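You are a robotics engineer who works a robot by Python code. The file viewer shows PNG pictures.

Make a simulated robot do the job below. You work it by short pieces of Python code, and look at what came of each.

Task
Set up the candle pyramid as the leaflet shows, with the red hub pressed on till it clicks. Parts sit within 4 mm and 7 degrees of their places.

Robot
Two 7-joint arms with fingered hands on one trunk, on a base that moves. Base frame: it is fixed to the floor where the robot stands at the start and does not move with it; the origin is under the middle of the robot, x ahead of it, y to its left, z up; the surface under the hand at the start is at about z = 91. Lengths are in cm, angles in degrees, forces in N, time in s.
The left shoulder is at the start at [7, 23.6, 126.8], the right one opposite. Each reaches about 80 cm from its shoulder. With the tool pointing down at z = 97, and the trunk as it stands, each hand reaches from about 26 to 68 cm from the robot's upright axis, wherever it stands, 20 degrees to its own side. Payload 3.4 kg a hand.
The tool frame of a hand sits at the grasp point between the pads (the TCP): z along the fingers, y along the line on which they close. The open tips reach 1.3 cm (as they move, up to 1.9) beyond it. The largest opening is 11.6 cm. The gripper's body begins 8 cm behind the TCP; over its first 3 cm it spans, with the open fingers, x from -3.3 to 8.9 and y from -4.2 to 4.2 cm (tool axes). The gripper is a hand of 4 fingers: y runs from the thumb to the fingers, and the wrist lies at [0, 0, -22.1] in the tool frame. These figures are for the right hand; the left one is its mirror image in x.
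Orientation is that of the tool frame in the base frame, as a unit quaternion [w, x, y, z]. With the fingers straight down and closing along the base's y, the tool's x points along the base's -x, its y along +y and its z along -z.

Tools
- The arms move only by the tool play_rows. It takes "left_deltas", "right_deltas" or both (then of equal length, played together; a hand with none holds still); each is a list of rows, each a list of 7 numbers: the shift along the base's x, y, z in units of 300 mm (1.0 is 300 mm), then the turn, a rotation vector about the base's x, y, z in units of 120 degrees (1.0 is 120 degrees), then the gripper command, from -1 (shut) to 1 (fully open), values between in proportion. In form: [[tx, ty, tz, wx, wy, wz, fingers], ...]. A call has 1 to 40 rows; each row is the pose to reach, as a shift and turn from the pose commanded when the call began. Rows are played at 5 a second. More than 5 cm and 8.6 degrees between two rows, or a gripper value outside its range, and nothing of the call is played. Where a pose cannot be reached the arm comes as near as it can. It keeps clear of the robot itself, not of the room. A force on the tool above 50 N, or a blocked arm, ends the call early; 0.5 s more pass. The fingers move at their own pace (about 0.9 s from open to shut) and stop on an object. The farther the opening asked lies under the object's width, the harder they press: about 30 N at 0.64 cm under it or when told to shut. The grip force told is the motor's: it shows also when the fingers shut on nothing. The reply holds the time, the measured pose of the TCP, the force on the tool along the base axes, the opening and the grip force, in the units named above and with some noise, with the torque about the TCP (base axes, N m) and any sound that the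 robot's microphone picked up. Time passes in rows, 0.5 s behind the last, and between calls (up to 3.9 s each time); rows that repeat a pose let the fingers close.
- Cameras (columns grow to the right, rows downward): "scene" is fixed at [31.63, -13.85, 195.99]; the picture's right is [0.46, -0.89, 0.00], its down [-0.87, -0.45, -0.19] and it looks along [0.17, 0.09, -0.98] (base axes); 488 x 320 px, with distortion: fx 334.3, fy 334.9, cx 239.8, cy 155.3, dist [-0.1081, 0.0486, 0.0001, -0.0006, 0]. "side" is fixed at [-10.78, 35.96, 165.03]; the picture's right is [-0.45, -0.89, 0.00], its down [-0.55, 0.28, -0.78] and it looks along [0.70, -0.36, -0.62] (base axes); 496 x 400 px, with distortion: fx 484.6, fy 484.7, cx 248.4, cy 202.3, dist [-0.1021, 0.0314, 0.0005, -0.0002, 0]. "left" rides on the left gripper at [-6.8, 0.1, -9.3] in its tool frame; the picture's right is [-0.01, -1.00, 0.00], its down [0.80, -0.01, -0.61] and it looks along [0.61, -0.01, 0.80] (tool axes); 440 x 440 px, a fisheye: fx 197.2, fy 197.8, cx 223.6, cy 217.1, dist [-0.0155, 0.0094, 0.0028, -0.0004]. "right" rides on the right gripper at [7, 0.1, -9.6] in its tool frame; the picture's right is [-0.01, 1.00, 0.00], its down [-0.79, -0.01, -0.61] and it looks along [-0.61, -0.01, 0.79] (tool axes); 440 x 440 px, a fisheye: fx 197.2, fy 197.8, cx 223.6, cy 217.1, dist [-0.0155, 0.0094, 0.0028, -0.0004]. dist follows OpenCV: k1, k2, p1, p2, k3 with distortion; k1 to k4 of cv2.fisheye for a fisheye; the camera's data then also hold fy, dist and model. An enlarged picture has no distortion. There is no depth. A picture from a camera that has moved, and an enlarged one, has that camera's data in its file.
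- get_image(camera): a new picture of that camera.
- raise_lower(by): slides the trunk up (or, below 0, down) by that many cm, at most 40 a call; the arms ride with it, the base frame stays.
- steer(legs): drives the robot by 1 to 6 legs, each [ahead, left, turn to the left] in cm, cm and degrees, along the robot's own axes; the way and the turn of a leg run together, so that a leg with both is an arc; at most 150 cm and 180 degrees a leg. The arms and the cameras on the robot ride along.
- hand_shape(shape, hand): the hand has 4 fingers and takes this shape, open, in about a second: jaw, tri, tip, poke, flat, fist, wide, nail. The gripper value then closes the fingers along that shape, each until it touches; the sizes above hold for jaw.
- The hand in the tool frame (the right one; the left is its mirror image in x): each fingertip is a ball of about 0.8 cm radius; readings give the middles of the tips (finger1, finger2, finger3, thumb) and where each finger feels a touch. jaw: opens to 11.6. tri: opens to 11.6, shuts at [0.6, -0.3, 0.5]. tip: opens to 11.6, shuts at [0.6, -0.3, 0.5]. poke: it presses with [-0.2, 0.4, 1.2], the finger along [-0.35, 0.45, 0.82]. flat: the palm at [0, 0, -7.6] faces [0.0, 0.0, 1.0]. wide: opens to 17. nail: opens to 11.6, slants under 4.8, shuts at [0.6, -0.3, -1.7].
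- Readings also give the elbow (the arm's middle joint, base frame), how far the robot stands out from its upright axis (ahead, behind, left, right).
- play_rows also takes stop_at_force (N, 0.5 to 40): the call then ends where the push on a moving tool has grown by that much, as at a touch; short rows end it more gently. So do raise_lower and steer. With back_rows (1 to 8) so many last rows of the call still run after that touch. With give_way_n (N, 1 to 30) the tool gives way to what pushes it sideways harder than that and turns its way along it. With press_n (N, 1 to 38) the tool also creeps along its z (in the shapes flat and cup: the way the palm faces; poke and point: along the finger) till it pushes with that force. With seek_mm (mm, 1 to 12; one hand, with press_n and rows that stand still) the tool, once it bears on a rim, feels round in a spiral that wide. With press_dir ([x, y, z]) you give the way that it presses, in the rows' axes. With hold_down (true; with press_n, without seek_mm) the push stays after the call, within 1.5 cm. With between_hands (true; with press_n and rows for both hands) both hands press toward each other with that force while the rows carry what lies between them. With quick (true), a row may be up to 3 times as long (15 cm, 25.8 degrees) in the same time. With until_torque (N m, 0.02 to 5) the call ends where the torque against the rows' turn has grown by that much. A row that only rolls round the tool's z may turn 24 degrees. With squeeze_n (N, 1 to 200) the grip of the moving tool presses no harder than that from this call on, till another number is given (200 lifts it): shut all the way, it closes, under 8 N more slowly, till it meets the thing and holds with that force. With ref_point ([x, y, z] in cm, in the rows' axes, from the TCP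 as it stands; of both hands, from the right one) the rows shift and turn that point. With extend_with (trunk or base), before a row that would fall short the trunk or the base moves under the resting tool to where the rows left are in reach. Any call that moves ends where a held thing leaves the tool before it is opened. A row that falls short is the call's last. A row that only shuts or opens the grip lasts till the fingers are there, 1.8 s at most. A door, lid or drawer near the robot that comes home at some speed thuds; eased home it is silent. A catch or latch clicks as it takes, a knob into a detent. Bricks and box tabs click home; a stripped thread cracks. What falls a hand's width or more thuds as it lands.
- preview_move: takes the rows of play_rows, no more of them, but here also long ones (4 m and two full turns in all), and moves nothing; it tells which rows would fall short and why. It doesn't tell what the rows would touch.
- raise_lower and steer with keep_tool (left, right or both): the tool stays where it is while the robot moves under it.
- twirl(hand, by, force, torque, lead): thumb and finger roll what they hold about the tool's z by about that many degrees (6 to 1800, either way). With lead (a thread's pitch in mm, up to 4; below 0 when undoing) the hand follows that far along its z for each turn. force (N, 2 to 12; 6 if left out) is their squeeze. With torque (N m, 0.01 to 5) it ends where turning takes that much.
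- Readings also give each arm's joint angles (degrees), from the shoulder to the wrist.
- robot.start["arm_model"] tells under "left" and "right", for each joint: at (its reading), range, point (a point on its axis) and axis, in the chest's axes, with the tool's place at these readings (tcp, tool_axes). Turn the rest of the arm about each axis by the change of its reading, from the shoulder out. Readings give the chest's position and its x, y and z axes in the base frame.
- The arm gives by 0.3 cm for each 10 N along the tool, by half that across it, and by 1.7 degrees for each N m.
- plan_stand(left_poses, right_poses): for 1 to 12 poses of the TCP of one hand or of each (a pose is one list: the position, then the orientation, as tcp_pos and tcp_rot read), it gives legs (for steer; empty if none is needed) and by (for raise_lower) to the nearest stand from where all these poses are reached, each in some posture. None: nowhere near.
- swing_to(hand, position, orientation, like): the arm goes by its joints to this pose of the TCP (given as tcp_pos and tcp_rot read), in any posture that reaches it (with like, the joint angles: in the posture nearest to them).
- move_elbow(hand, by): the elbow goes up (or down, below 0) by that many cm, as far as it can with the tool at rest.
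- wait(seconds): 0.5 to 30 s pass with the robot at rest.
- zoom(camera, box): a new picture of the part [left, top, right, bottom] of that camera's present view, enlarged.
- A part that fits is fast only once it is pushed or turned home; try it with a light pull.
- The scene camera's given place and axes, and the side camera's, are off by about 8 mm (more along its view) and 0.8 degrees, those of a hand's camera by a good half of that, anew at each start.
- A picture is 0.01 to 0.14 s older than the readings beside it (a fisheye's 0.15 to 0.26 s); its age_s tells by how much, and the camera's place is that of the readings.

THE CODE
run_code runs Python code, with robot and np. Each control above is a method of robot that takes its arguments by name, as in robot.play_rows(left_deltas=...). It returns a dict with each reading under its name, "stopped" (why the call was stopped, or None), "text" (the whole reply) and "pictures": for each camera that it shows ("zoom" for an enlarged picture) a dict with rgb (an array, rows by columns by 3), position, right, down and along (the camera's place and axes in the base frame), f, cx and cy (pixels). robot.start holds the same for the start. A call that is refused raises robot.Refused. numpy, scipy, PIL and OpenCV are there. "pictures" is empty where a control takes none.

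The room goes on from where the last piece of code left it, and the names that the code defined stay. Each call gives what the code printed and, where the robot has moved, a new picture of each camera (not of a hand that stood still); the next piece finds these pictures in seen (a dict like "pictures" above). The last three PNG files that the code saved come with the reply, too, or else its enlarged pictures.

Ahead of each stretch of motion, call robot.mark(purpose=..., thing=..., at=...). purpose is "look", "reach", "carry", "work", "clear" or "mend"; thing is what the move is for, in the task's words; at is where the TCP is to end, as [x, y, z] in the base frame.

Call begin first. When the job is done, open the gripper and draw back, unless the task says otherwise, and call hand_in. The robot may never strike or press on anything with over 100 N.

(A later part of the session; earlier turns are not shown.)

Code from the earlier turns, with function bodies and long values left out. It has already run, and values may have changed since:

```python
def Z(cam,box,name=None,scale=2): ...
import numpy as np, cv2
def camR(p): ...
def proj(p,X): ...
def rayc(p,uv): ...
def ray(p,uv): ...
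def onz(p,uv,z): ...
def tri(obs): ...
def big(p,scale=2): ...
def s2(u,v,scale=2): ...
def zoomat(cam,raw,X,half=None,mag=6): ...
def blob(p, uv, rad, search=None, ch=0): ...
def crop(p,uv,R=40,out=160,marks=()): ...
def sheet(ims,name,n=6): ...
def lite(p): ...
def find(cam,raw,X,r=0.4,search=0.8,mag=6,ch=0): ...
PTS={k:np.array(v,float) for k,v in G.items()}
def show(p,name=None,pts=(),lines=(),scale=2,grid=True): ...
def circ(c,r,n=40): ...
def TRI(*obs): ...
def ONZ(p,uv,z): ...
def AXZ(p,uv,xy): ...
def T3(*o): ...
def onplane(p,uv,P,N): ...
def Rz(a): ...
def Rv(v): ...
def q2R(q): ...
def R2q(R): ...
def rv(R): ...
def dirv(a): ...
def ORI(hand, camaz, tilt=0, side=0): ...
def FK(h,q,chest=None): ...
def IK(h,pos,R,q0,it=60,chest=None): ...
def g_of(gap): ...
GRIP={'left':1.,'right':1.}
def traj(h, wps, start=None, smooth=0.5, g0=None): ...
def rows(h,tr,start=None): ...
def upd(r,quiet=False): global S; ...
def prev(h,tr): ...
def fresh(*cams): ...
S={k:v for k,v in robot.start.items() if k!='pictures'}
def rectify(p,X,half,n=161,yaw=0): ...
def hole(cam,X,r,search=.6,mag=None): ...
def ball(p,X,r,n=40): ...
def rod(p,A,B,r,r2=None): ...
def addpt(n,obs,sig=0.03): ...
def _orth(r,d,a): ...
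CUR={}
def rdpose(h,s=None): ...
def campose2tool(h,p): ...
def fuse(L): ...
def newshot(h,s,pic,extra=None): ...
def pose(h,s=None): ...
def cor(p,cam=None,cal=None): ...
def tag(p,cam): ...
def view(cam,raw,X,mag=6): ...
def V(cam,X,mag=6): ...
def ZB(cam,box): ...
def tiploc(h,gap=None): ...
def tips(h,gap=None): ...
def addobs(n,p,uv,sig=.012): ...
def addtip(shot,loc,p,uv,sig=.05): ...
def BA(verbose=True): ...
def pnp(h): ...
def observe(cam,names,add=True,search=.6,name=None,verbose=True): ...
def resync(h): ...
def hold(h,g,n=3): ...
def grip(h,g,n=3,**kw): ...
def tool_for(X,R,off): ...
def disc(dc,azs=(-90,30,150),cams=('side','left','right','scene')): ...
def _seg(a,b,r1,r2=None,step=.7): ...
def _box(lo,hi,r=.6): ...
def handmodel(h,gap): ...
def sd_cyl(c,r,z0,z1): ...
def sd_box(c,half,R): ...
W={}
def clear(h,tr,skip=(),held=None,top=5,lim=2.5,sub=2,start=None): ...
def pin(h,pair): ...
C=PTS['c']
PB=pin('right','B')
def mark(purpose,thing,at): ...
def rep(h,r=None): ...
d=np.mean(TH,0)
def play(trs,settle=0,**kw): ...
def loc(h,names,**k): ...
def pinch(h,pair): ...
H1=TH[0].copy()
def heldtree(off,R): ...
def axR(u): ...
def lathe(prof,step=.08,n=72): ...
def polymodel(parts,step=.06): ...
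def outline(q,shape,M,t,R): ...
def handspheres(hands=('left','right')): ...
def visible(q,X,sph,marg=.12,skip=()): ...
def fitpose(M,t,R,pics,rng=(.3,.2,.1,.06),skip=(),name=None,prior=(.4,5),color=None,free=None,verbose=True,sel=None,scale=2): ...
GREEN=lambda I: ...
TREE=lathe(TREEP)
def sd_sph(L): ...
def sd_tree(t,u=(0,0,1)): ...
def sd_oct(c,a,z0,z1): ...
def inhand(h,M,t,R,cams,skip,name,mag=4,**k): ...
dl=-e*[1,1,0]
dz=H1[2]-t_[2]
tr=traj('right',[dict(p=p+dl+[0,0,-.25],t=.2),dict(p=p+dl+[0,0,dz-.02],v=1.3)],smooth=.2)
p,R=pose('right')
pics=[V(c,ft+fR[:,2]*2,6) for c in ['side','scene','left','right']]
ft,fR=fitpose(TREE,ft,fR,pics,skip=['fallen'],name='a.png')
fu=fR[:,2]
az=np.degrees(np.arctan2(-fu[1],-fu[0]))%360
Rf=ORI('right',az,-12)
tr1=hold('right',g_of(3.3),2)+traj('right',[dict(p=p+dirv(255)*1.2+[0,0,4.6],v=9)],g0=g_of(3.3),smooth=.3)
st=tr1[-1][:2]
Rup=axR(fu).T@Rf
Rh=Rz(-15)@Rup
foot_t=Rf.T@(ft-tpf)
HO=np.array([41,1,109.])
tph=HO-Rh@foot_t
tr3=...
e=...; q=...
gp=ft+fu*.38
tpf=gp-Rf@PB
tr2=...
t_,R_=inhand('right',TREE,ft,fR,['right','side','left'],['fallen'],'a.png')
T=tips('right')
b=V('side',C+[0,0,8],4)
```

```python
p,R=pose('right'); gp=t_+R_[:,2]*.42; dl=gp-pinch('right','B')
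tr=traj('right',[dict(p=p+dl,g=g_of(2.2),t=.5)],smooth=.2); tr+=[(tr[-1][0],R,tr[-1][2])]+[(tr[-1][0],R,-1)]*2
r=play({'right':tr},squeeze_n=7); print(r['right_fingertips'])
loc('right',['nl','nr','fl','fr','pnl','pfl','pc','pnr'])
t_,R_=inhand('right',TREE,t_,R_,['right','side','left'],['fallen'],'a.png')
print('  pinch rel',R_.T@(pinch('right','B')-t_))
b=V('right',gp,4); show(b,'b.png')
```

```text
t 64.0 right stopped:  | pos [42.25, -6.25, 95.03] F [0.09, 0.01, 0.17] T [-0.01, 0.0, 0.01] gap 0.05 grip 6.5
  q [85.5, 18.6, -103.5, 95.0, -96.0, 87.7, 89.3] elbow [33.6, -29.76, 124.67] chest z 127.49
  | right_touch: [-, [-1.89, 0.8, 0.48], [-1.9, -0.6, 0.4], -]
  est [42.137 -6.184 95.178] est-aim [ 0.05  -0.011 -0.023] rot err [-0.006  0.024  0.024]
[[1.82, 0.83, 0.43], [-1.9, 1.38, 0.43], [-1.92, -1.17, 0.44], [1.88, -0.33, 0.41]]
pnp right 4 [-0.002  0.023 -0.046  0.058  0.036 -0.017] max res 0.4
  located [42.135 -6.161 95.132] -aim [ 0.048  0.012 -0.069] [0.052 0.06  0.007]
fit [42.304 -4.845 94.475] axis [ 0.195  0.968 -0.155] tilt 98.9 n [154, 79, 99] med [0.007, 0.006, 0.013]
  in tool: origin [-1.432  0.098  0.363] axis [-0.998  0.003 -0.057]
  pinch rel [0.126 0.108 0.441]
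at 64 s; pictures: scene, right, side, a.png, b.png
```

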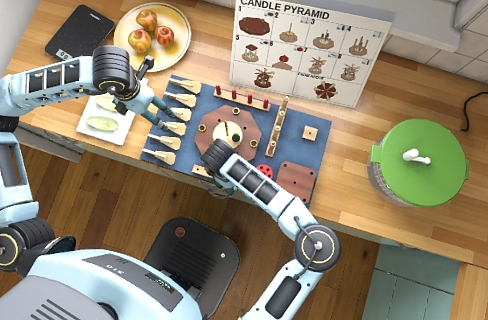

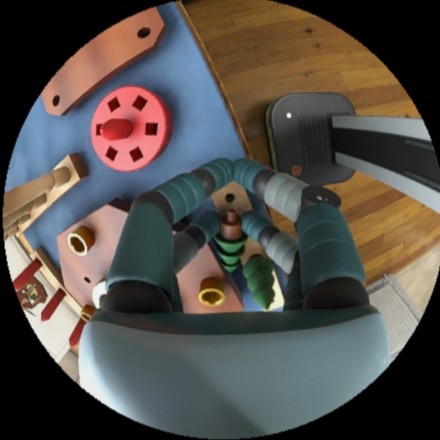

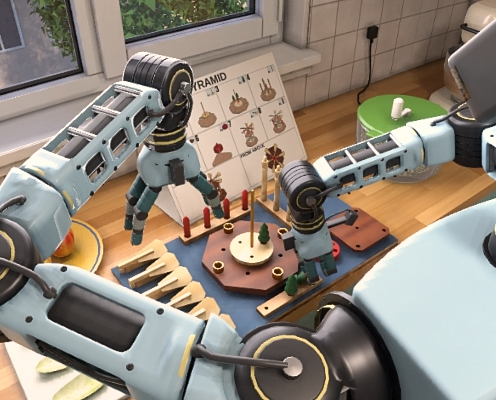

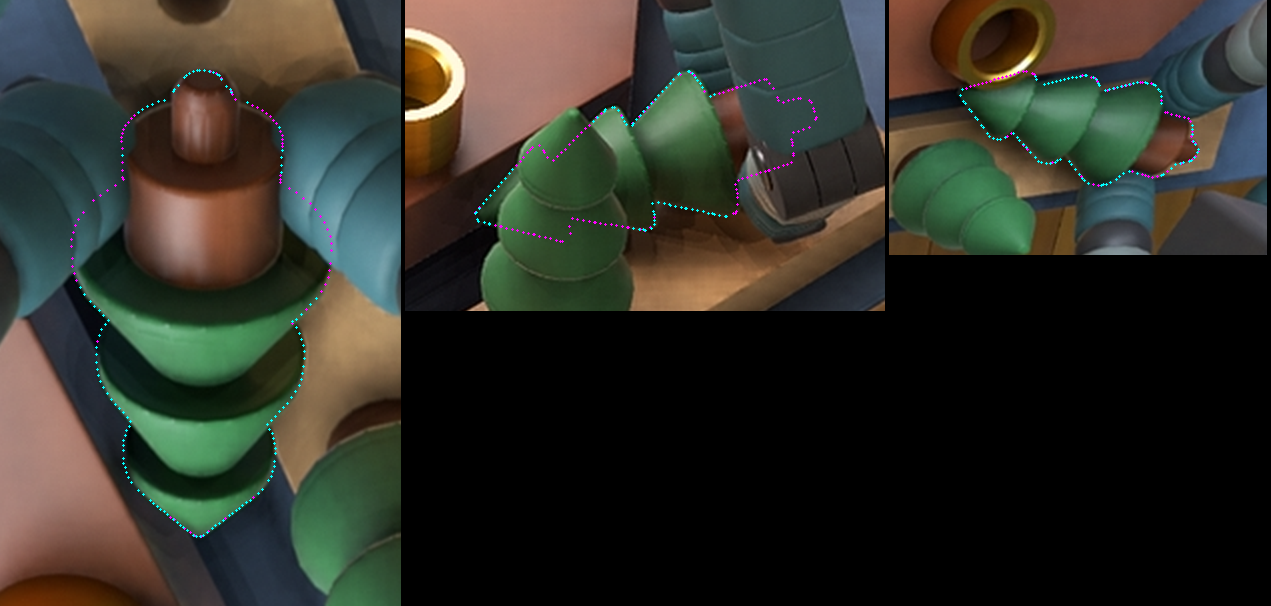

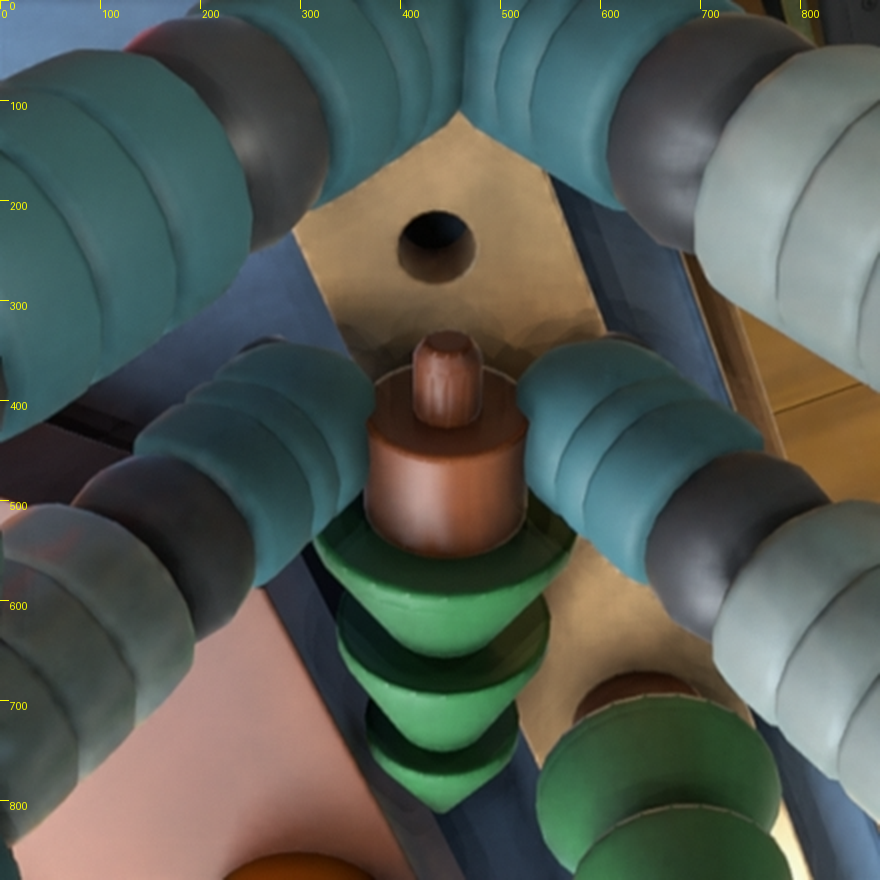

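```python
p,R=pose('right'); o_t=R.T@(t_-p); R_t=R.T@R_
tr=traj('right',[dict(p=p+[-.15,-.3,.8],v=3),dict(p=p+[-.15,-.6,2.5],v=4)],smooth=.3)
r=play({'right':tr},settle=1)
p,R=pose('right'); loc('right',['nl','nr','pnl','pfl','pc','pnr']);p,R=pose('right')
t_,R_=inhand('right',TREE,p+R@o_t,R@R_t,['right','side','left'],['fallen'],'a.png')
```

```text
t 65.6 right stopped:  | pos [41.97, -6.8, 97.54] F [-0.3, -1.1, 0.4] T [0.0, 0.02, 0.0] gap 0.06 grip 7.1
  q [87.9, 20.8, -101.8, 98.0, -94.1, 90.0, 89.5] elbow [33.85, -30.47, 125.93] chest z 127.49
  | right_touch: [-, [-1.83, 0.83, 0.4], [-1.85, -0.63, 0.37], -]
  est [41.99  -6.777 97.603] est-aim [ 0.005 -0.016 -0.028] rot err [-0.034 -0.041  0.021]
pnp right 4 [-0.015  0.015 -0.074  0.051  0.058 -0.035] max res 0.3
  located [41.975 -6.762 97.529] -aim [-0.01  -0.001 -0.102] [ 0.017  0.017 -0.014]
fit [42.175 -5.445 96.9  ] axis [ 0.195  0.968 -0.159] tilt 99.1 n [161, 126, 117] med [0.012, 0.016, 0.014]
  in tool: origin [-1.433  0.069  0.335] axis [-0.999  0.004 -0.052]
at 66 s; pictures: scene, right, side, a.png
```

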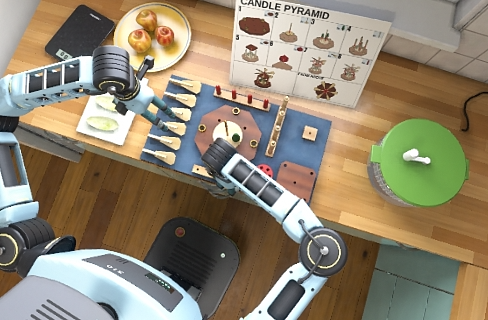

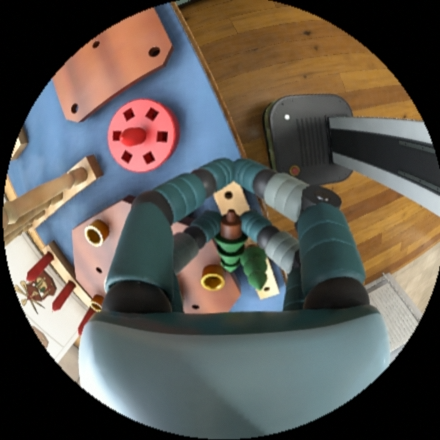

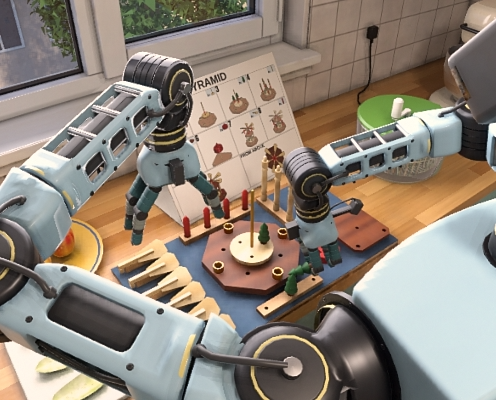

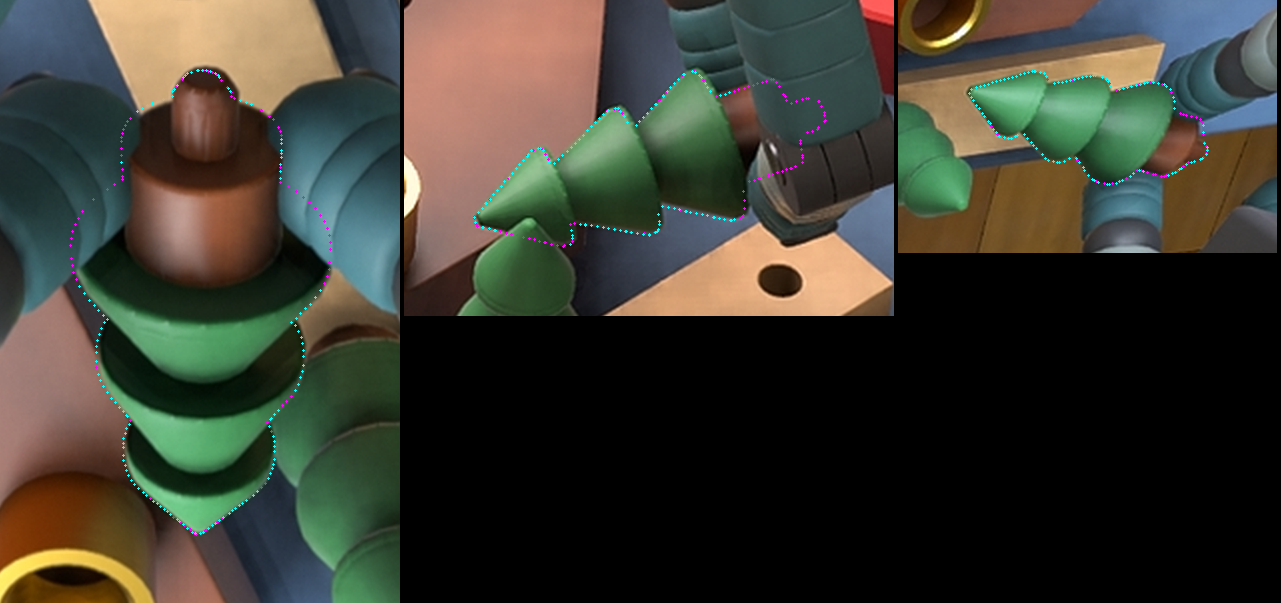

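```python
del W['fallen']
p,R=pose('right'); o_t=np.array([-1.43,.08,.35]); R_t=R.T@R_
HO=np.array([45,2,107.]); Rtl=Rv(dirv(78+90)*30)
Rh=Rtl@axR(R_[:,2]).T@R; tph=HO-Rh@o_t
trR=traj('right',[dict(p=p+[0,-.5,4],v=8),dict(p=tph,R=Rh,v=10,w=30)])
def treespheres(o,Rm): return [np.r_[o+Rm[:,2]*z,r] for z,r in [(-.35,.3),(.3,.8),(1.3,1.24),(2.7,1.05),(4.05,.81),(5,.3)]]
clear('right',trR,held=treespheres(o_t,R_t))
def hand_sdf(h,p,R,gap):
    v=np.vstack(list(handmodel(h,gap).values())); return sd_sph(np.c_[v[:,:3]@R.T+p,v[:,3]])
PBl=pin('left','B'); u=Rtl[:,2]
for gam in (135,150,165):
    Rl=Rtl@ORI('left',gam,12); tpl=HO+u*2.07-Rl@PBl
    trL=traj('left',[dict(p=tpl+u*9+[0,2,0],R=Rl,g=g_of(3.4)),dict(p=tpl,v=6)])
    W['rh']=hand_sdf('right',tph,Rh,1.0); W['ht']=sd_tree(HO,u)
    print(gam); clear('left',trL); del W['rh'],W['ht']
    n=max(len(trL),len(trR)); a_=trR+[trR[-1]]*(n-len(trR))
    print(robot.preview_move(left_deltas=rows('left',trL),right_deltas=rows('right',a_))['text'][:400])
```

```text
clearance (17 rows): held/treeM 0.8@0, held/cup190 1.2@0, held/base 1.5@0
135
clearance (30 rows): B/rh 0.3@29, B/ht 0.6@27, A/rh 0.9@29, A/ht 2.4@29
every row is in reach
left fingertips at the last pose, as now bent (base frame): [[37.8, 0.9, 109.9], [40.6, -1.0, 111.6], [49.6, 6.8, 106.0], [46.9, 8.8, 104.3]]
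right fingertips at the last pose, as now bent (base frame): [[43.9, 0.4, 104.2], [43.8, 2.6, 107.4], [46.3, 2.1, 107.3], [45.1, 0.2, 104.2]]
150
clearance (32 rows): A/rh 0.1@31, B/ht 0.5@29, B/rh 0.7@31, A/ht 2.4@31
every row is in reach
left fingertips at the last pose, as now bent (base frame): [[38.7, -0.7, 110.7], [42.0, -2.0, 111.9], [48.3, 7.8, 105.7], [44.9, 9.1, 104.4]]
right fingertips at the last pose, as now bent (base frame): [[43.9, 0.4, 104.2], [43.8, 2.6, 107.4], [46.3, 2.1, 107.3], [45.1, 0.2, 104.2]]
165
clearance (34 rows): A/rh -0.7@33, B/ht 0.5@31, B/rh 1.2@33, A/ht 2.4@32
every row is in reach
left fingertips at the last pose, as now bent (base frame): [[39.9, -2.1, 111.3], [43.6, -2.6, 112.1], [46.7, 8.4, 105.5], [43.0, 9.0, 104.7]]
right fingertips at the last pose, as now bent (base frame): [[43.9, 0.4, 104.2], [43.8, 2.6, 107.4], [46.3, 2.1, 107.3], [45.1, 0.2, 104.2]]
at 66 s; pictures: scene, side
```

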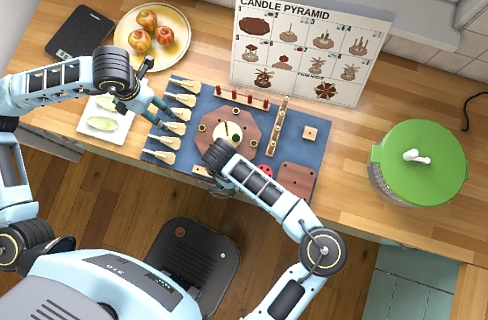

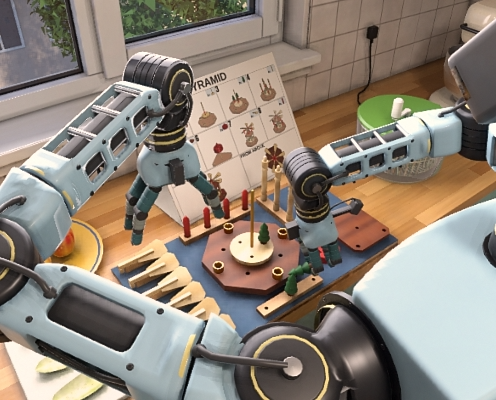

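```python
Rl=Rtl@ORI('left',141,12); tpl=HO+u*2.07-Rl@PBl
trL=traj('left',[dict(p=tpl+u*8+[0,1,0],R=Rl,g=g_of(3.2),w=40),dict(p=tpl+u*2.2,v=6)])
mark('mend','fallen tree',tpl)
r=play({'right':trR,'left':trL},settle=2)
loc('right',['nl','nr','fl','fr','pnl','pfl','pc','pnr']); loc('left',['nl','nr','fl','fr','pnl','pfl','pc','pnr'])
p,R=pose('right')
t_,R_=inhand('right',TREE,p+R@o_t,R@R_t,['right','side','left','scene'],[],'a.png')
T=tips('left'); b=V('left',pinch('left','B'),3); show(b,'b.png',lines=[ball(b,X,.8) for X in T]); lz3=b
c=V('side',pinch('left','B'),5); show(c,'c.png',lines=[ball(c,X,.8) for X in T]); sz3=c
print(R_.T@(pinch('left','B')-t_), r['left_fingertips'])
```

```text
t 72.0 right stopped:  | pos [44.97, 0.88, 105.87] F [-0.09, 0.05, -0.05] T [0.02, 0.02, 0.01] gap 0.06 grip 7.0
  q [67.2, 51.3, -81.6, 115.5, -83.8, 33.4, 62.5] elbow [25.12, -43.14, 120.26] chest z 127.29
  | right_touch: [-, [-1.86, 0.74, 0.44], [-1.95, -0.64, 0.38], -]
  est [ 44.937   0.935 105.969] est-aim [ 0.082 -0.    -0.022] rot err [ 0.087 -0.204 -0.094]
t 72.0 left stopped:  | pos [43.76, 5.2, 110.3] F [-0.2, 0.05, -0.2] T [0.0, 0.0, -0.03] gap 3.23 grip 0.1
  q [96.7, 53.5, -96.1, 116.0, -70.6, 53.9, 110.3] elbow [25.6, 43.96, 129.14] chest z 127.29
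  | right_touch: [-, [-1.86, 0.74, 0.44], [-1.95, -0.64, 0.38], -]
  est [ 43.848   5.189 110.294] est-aim [-0.074 -0.036 -0.024] rot err [-0.085  0.092 -0.18 ]
pnp right 3 [-0.021  0.018  0.073  0.051 -0.027 -0.06 ] max res 0.5
  located [ 44.916   0.953 106.042] -aim [0.061 0.018 0.051] [ 0.138 -0.231 -0.155]
pnp left 3 [-0.056  0.061  0.022  0.024  0.067  0.019] max res 1.2
  located [ 43.792   5.25  110.317] -aim [-0.13   0.025 -0.001] [-0.061  0.159 -0.161]
fit [ 45.002   1.973 107.035] axis [0.109 0.484 0.868] tilt 29.7 n [163, 20, 242, 74] med [0.015, 0.033, 0.006, 0.047]
  in tool: origin [-1.385  0.128  0.317] axis [-0.999 -0.004 -0.054]
[-0.148  0.091  4.244] [[-1.91, 2.3, 0.46], [1.97, 2.51, 0.52], [1.88, -2.31, 0.59], [-1.97, -2.37, 0.52]]
at 72 s; pictures: scene, right, left, side, a.png, b.png, c.png
```

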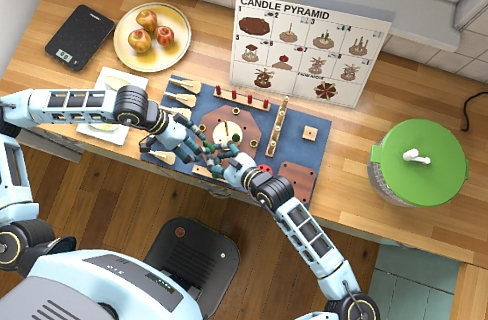

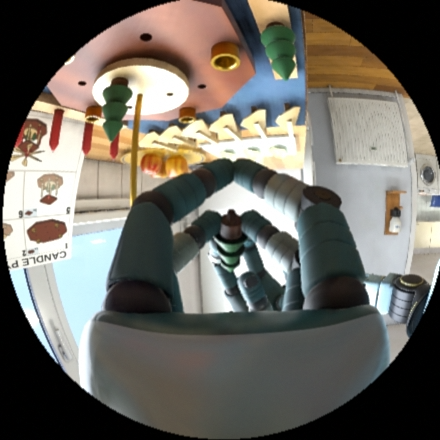

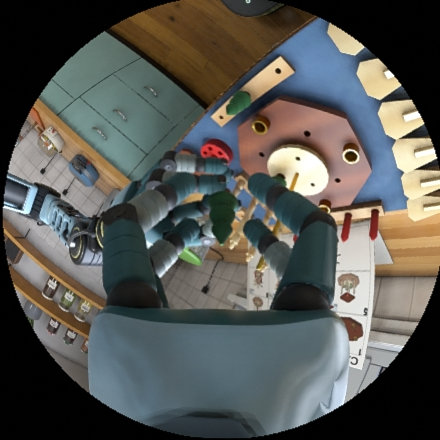

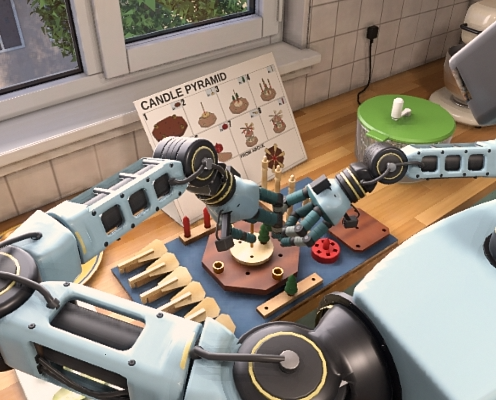

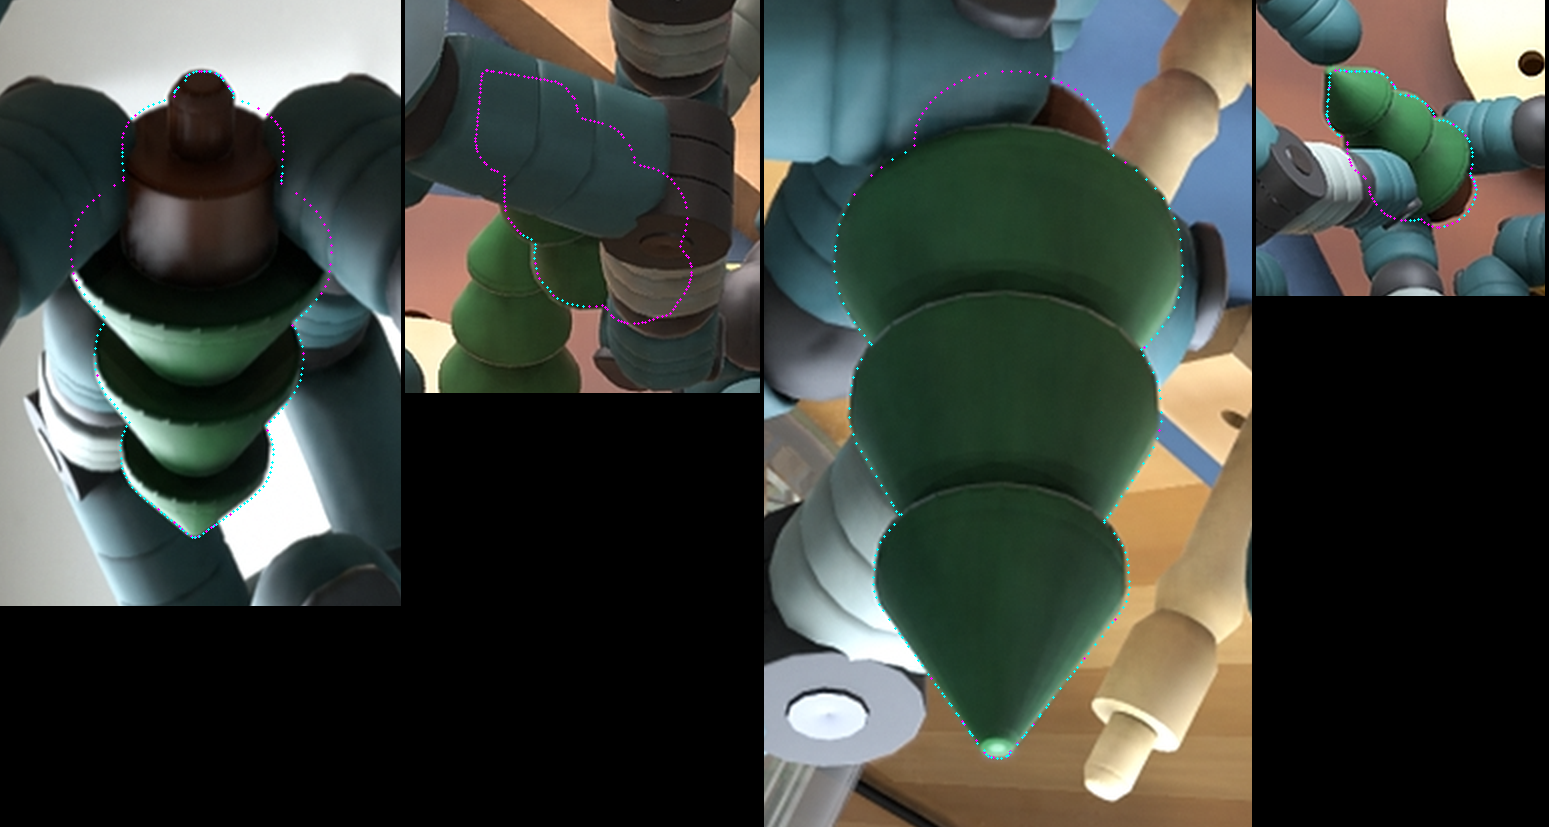

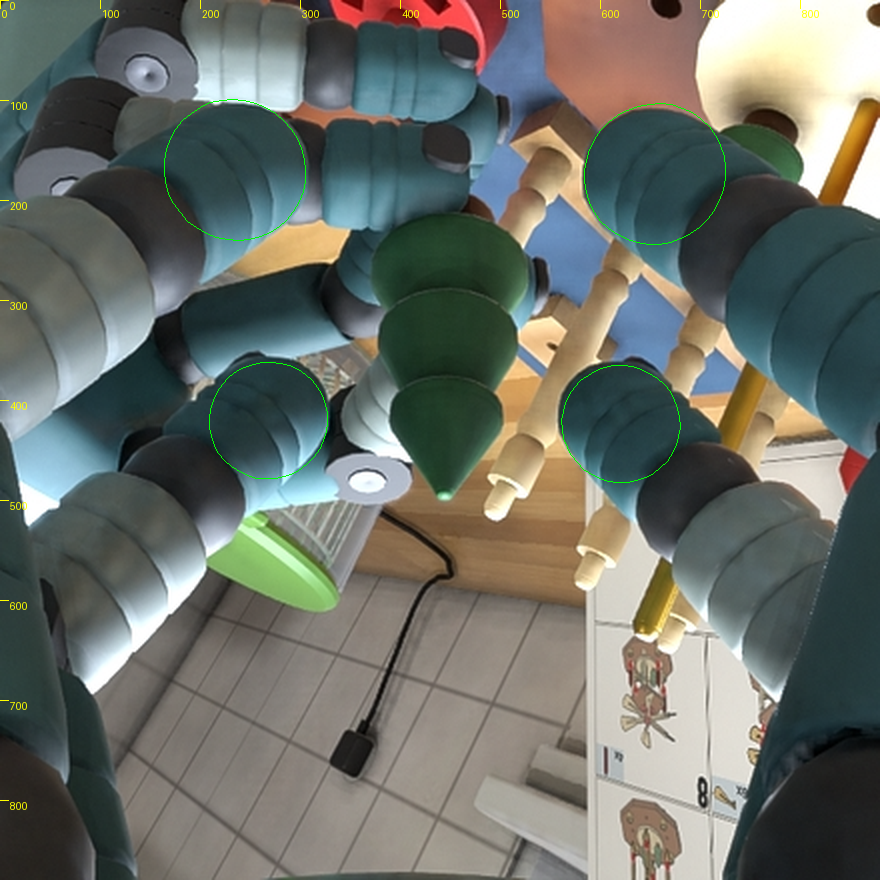

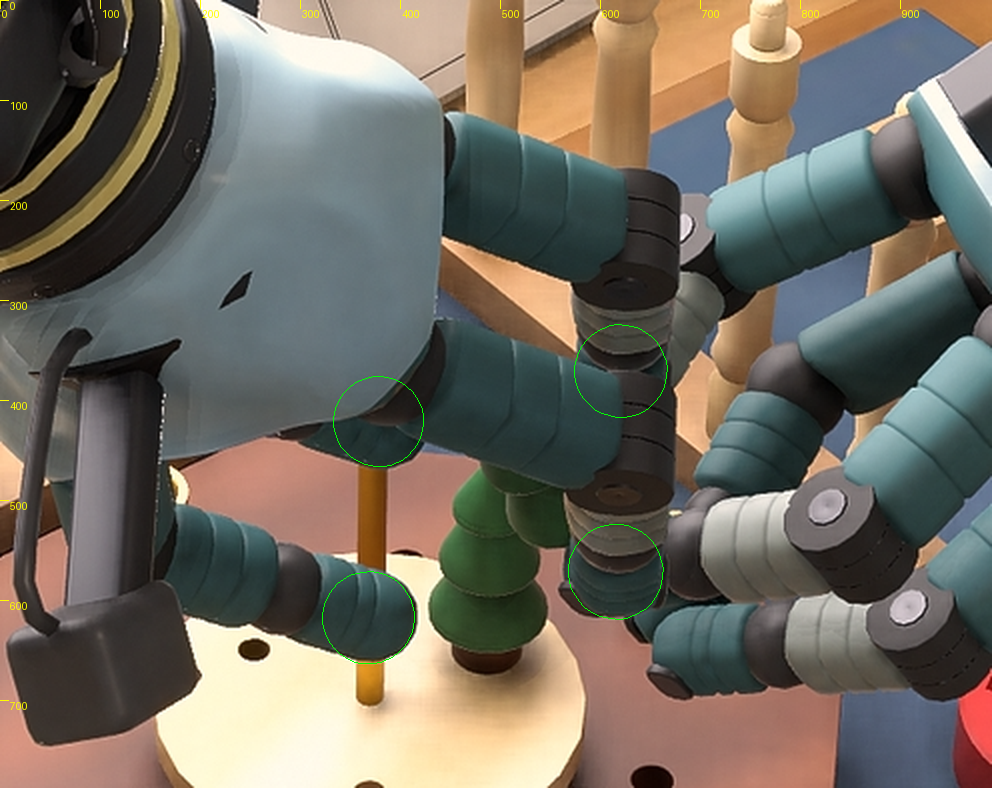

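```python
L=tiploc('left',3.2)
for i,uv in [(0,(233,174)),(3,(657,178)),(1,(268,420)),(2,(618,422))]: addtip(CUR['left'],L[i],lz3,s2(*uv))
for i,uv in [(3,(369,616)),(0,(616,572))]: addtip(CUR['left'],L[i],sz3,s2(*uv))
# the turntable's holes have moved: keep only their first sightings
BA(verbose=False); C=PTS['c']
p,R=pose('right')
t_,R_=inhand('right',TREE,t_,R_,['right','left','scene'],[],None)
gp=t_+R_[:,2]*2.07
p,R=pose('left'); dl=gp-pinch('left','B'); print(dl)
tr=traj('left',[dict(p=p+dl*[1,1,1]+R_[:,2]*1.5,t=.3),dict(p=p+dl,g=g_of(3.1),v=3)],smooth=.3)
r=play({'left':tr},settle=1,stop_at_force=3)
loc('left',['nl','nr','fl','fr','pnl','pfl','pc','pnr'])
t_,R_=inhand('right',TREE,t_,R_,['right','left','scene'],[],'a.png')
print('left pinch rel',R_.T@(pinch('left','B')-t_))
T=tips('left'); b=V('left',pinch('left','B'),3); show(b,'b.png',lines=[ball(b,X,.8) for X in T])
```

```text
scene [ 0.161 -0.     1.844  0.45  -0.513  0.077] +- [0.22  0.184 0.108 0.104 0.123 0.069]
side [-0.107  0.011  0.92  -0.076  0.118 -0.306] +- [0.125 0.11  0.113 0.063 0.075 0.061]
left [ 0.275  0.068 -1.27   0.345 -0.497 -0.255] +- [0.034 0.036 0.044 0.115 0.105 0.095]
right [-0.441  0.51   0.05  -0.265  0.066  0.122] +- [0.024 0.022 0.03  0.067 0.081 0.063]
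c [53.204  2.383 94.402] +- [0.025 0.025 0.031]
rms 0.019984513762975515
fit [ 45.017   1.95  107.043] axis [0.11  0.486 0.867] tilt 29.9 n [160, 237, 72] med [0.017, 0.005, 0.041]
  in tool: origin [-1.397  0.131  0.313] axis [-0.999 -0.004 -0.052]
[-0.094 -1.123 -1.863]
t 73.6 left stopped:  | pos [43.57, 4.16, 108.49] F [-0.2, -0.5, -0.4] T [0.0, -0.01, 0.02] gap 3.13 grip 0.1
  q [94.9, 51.3, -97.5, 115.5, -73.3, 51.4, 111.6] elbow [26.14, 43.14, 128.66] chest z 127.3
  | right_touch: [-, [-1.92, 0.77, 0.39], [-1.91, -0.64, 0.44], -]
  est [ 43.715   4.102 108.473] est-aim [-0.009  0.004  0.014] rot err [ 0.046  0.045 -0.046]
pnp left 4 [-0.007  0.041  0.186 -0.161 -0.    -0.059] max res 1.1
  located [ 43.709   4.143 108.659] -aim [-0.016  0.046  0.199] [-0.115  0.045 -0.105]
fit [ 45.028   2.062 107.025] axis [0.107 0.489 0.866] tilt 30.0 n [124, 273, 80] med [0.022, 0.006, 0.014]
  in tool: origin [-1.443  0.143  0.416] axis [-0.999 -0.002 -0.049]
left pinch rel [-0.048 -0.171  2.222]
at 74 s; pictures: scene, left, side, a.png, b.png
```

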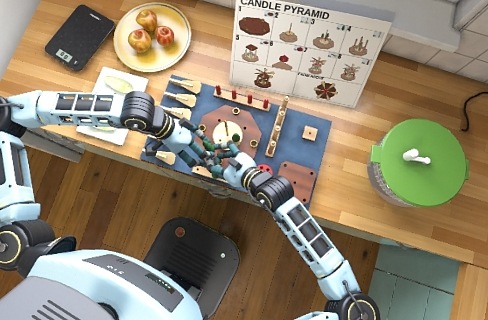

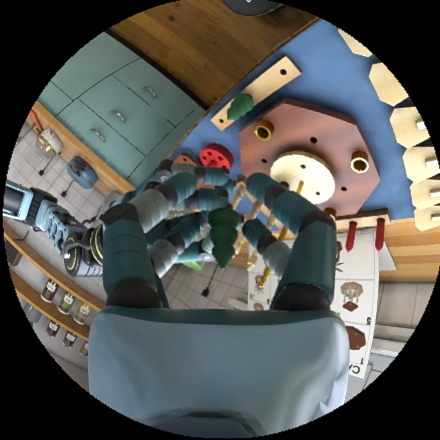

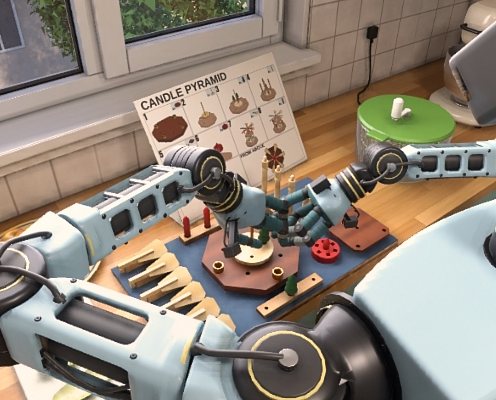

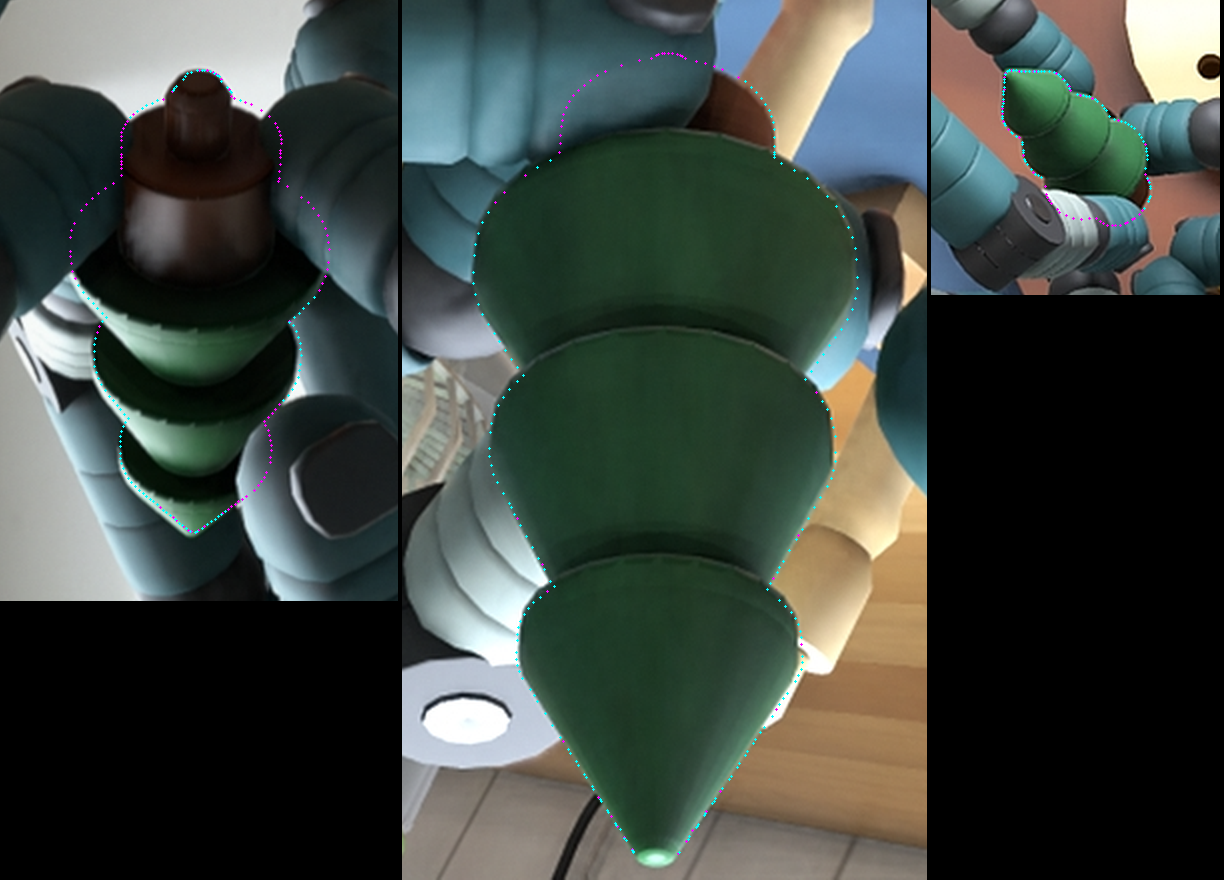

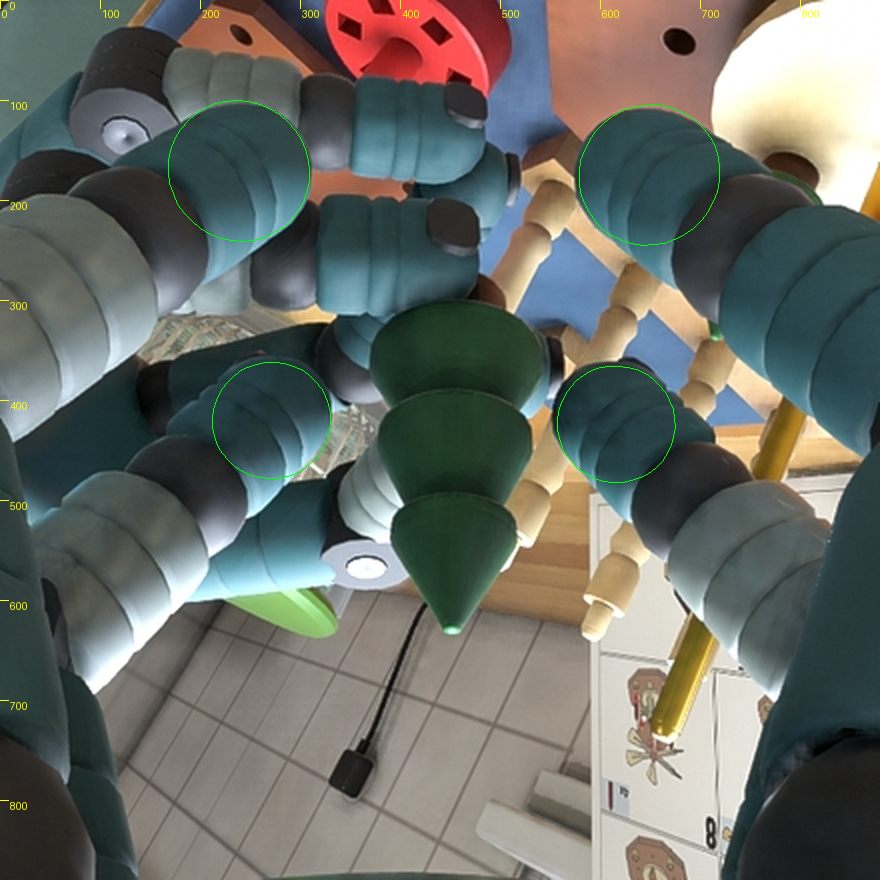

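```python
resync('right'); loc('right',['nl','nr','fl','fr'])
t_,R_=inhand('left',TREE,t_,R_,['right','left','scene'],[],None)
print('left pinch rel',R_.T@(pinch('left','B')-t_))
p,R=pose('left'); dl=t_+R_[:,2]*2.07-pinch('left','B'); print(dl)
r=play({'left':[(p+dl,R,GRIP['left'])]*2})
loc('left',['nl','nr','fl','fr','pnl','pfl','pc','pnr']); resync('right'); loc('right',['nl','nr','fl','fr'])
t_,R_=inhand('left',TREE,t_,R_,['right','left','scene'],[],'a.png')
print('left pinch rel',R_.T@(pinch('left','B')-t_))
```

```text
pnp right 3 [-0.055  0.019  0.033  0.01   0.002 -0.034] max res 0.3
  located [ 44.922   0.994 106.028] -aim [0.067 0.059 0.037] [ 0.138 -0.223 -0.187]
fit [ 45.013   2.066 107.027] axis [0.112 0.488 0.866] tilt 30.0 n [139, 219, 80] med [0.018, 0.01, 0.011]
  in tool: origin [ 1.332 -0.164  2.623] axis [ 0.212  0.002 -0.977]
left pinch rel [-0.043 -0.173  2.22 ]
[ 0.018  0.077 -0.219]
t 74.0 left stopped:  | pos [43.69, 4.12, 108.31] F [0.2, 0.3, 0.0] T [-0.03, 0.02, -0.02] gap 3.17 grip 0.1
  q [94.8, 51.4, -97.6, 115.6, -73.5, 51.2, 111.5] elbow [26.18, 42.98, 128.61] chest z 127.3
  | right_touch: [-, [-1.82, 0.83, 0.38], [-1.89, -0.65, 0.4], -]
  est [ 43.728   4.185 108.42 ] est-aim [ 0.001 -0.035 -0.019] rot err [ 0.061 -0.021  0.002]
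pnp left 4 [-0.006 -0.019  0.043 -0.099 -0.007 -0.012] max res 0.5
  located [ 43.722   4.166 108.463] -aim [-0.005 -0.054  0.024] [-0.038 -0.028 -0.01 ]
pnp right 3 [-0.059  0.017  0.033  0.009  0.001 -0.035] max res 0.4
  located [ 44.918   0.991 106.028] -aim [0.063 0.056 0.037] [ 0.137 -0.224 -0.19 ]
fit [ 45.018   2.063 107.032] axis [0.111 0.49  0.865] tilt 30.1 n [136, 218, 83] med [0.016, 0.007, 0.01]
  in tool: origin [ 1.416 -0.053  2.478] axis [ 0.211  0.001 -0.978]
left pinch rel [-0.009 -0.058  2.061]
at 74 s; pictures: scene, side, a.png
```

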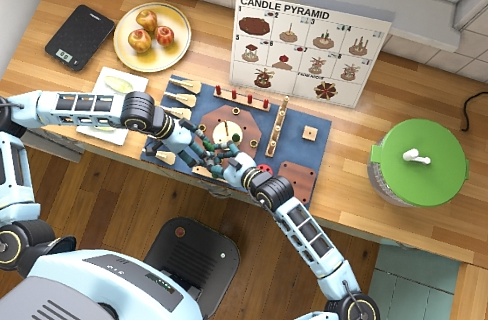

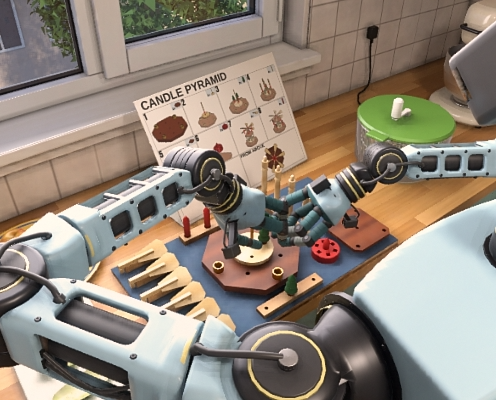

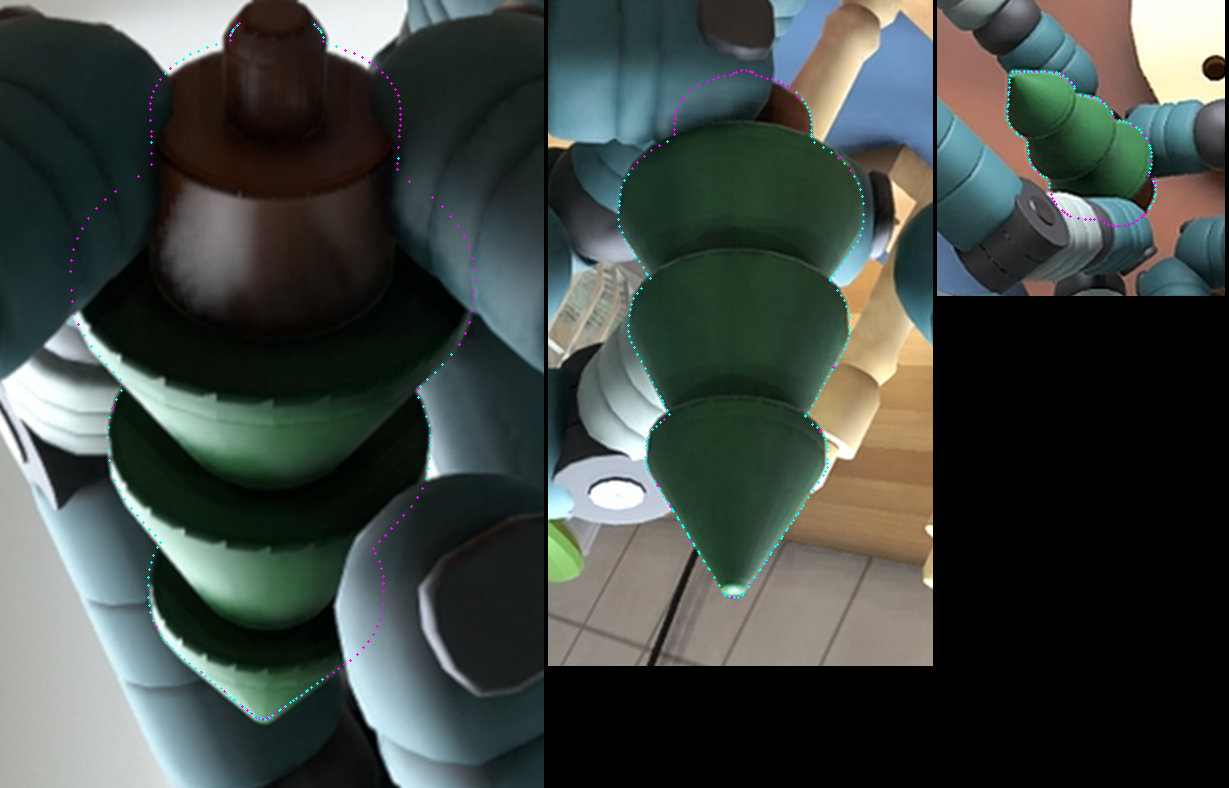

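```python
r=grip('left',-1,2,squeeze_n=6); print(r['left_fingertips'], r['right_contact_force'],r['right_gripper_force'])
loc('left',['nl','nr','fl','fr','pnl','pfl','pc','pnr']); resync('right'); loc('right',['nl','nr','fl','fr'])
t_,R_=inhand('left',TREE,t_,R_,['right','left','scene'],[],'a.png')
print('left pinch rel',R_.T@(pinch('left','B')-t_))
p,R=pose('right'); pl,Rl_=pose('left')
back=-R[:,2]; 
trR=hold('right',g_of(2.2),2)+traj('right',[dict(p=p+back*5-R_[:,2]*1.0,v=6),dict(p=[44,-14,112],R=ORI('right',240,35),v=12)],g0=g_of(2.2),smooth=.4)
W['lh']=hand_sdf('left',pl,Rl_,1.0); W['ht']=sd_tree(t_,R_[:,2]); clear('right',trR,top=8); del W['lh'],W['ht']
```

```text
t 76.0 left stopped:  | pos [43.69, 4.14, 108.31] F [0.24, 0.3, 0.35] T [-0.03, -0.01, 0.0] gap 0.32 grip 4.8
  q [94.8, 51.5, -97.6, 115.6, -73.5, 51.2, 111.5] elbow [26.18, 42.98, 128.61] chest z 127.3
  | left_touch: [-, [1.81, 1.15, 0.74], [1.83, -1.1, 0.66], -]
  | right_touch: [-, [-1.9, 0.73, 0.46], [-1.89, -0.62, 0.47], -]
[[-1.87, 0.66, 0.44], [1.86, 1.57, 0.33], [1.91, -1.64, 0.51], [-1.95, -0.51, 0.37]] [0.3, -0.7, -0.4] 6.8
pnp left 4 [-0.006  0.03  -0.051  0.074  0.084  0.069] max res 0.3
  located [ 43.716   4.196 108.413] -aim [-0.011 -0.024 -0.026] [0.036 0.056 0.059]
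pnp right 3 [-0.062  0.022  0.05   0.021  0.003 -0.029] max res 0.3
  located [ 44.911   0.987 106.024] -aim [0.055 0.052 0.034] [ 0.145 -0.222 -0.182]
fit [ 44.996   2.048 107.06 ] axis [0.107 0.484 0.868] tilt 29.7 n [115, 176, 76] med [0.008, 0.007, 0.011]
  in tool: origin [1.458 0.027 2.441] axis [ 0.21   0.008 -0.978]
left pinch rel [0.027 0.035 2.015]
clearance (13 rows): B/ht -0.5@0, B/lh 0.4@0, A/ht 2.1@0
at 76 s; pictures: scene, left, side, a.png
```

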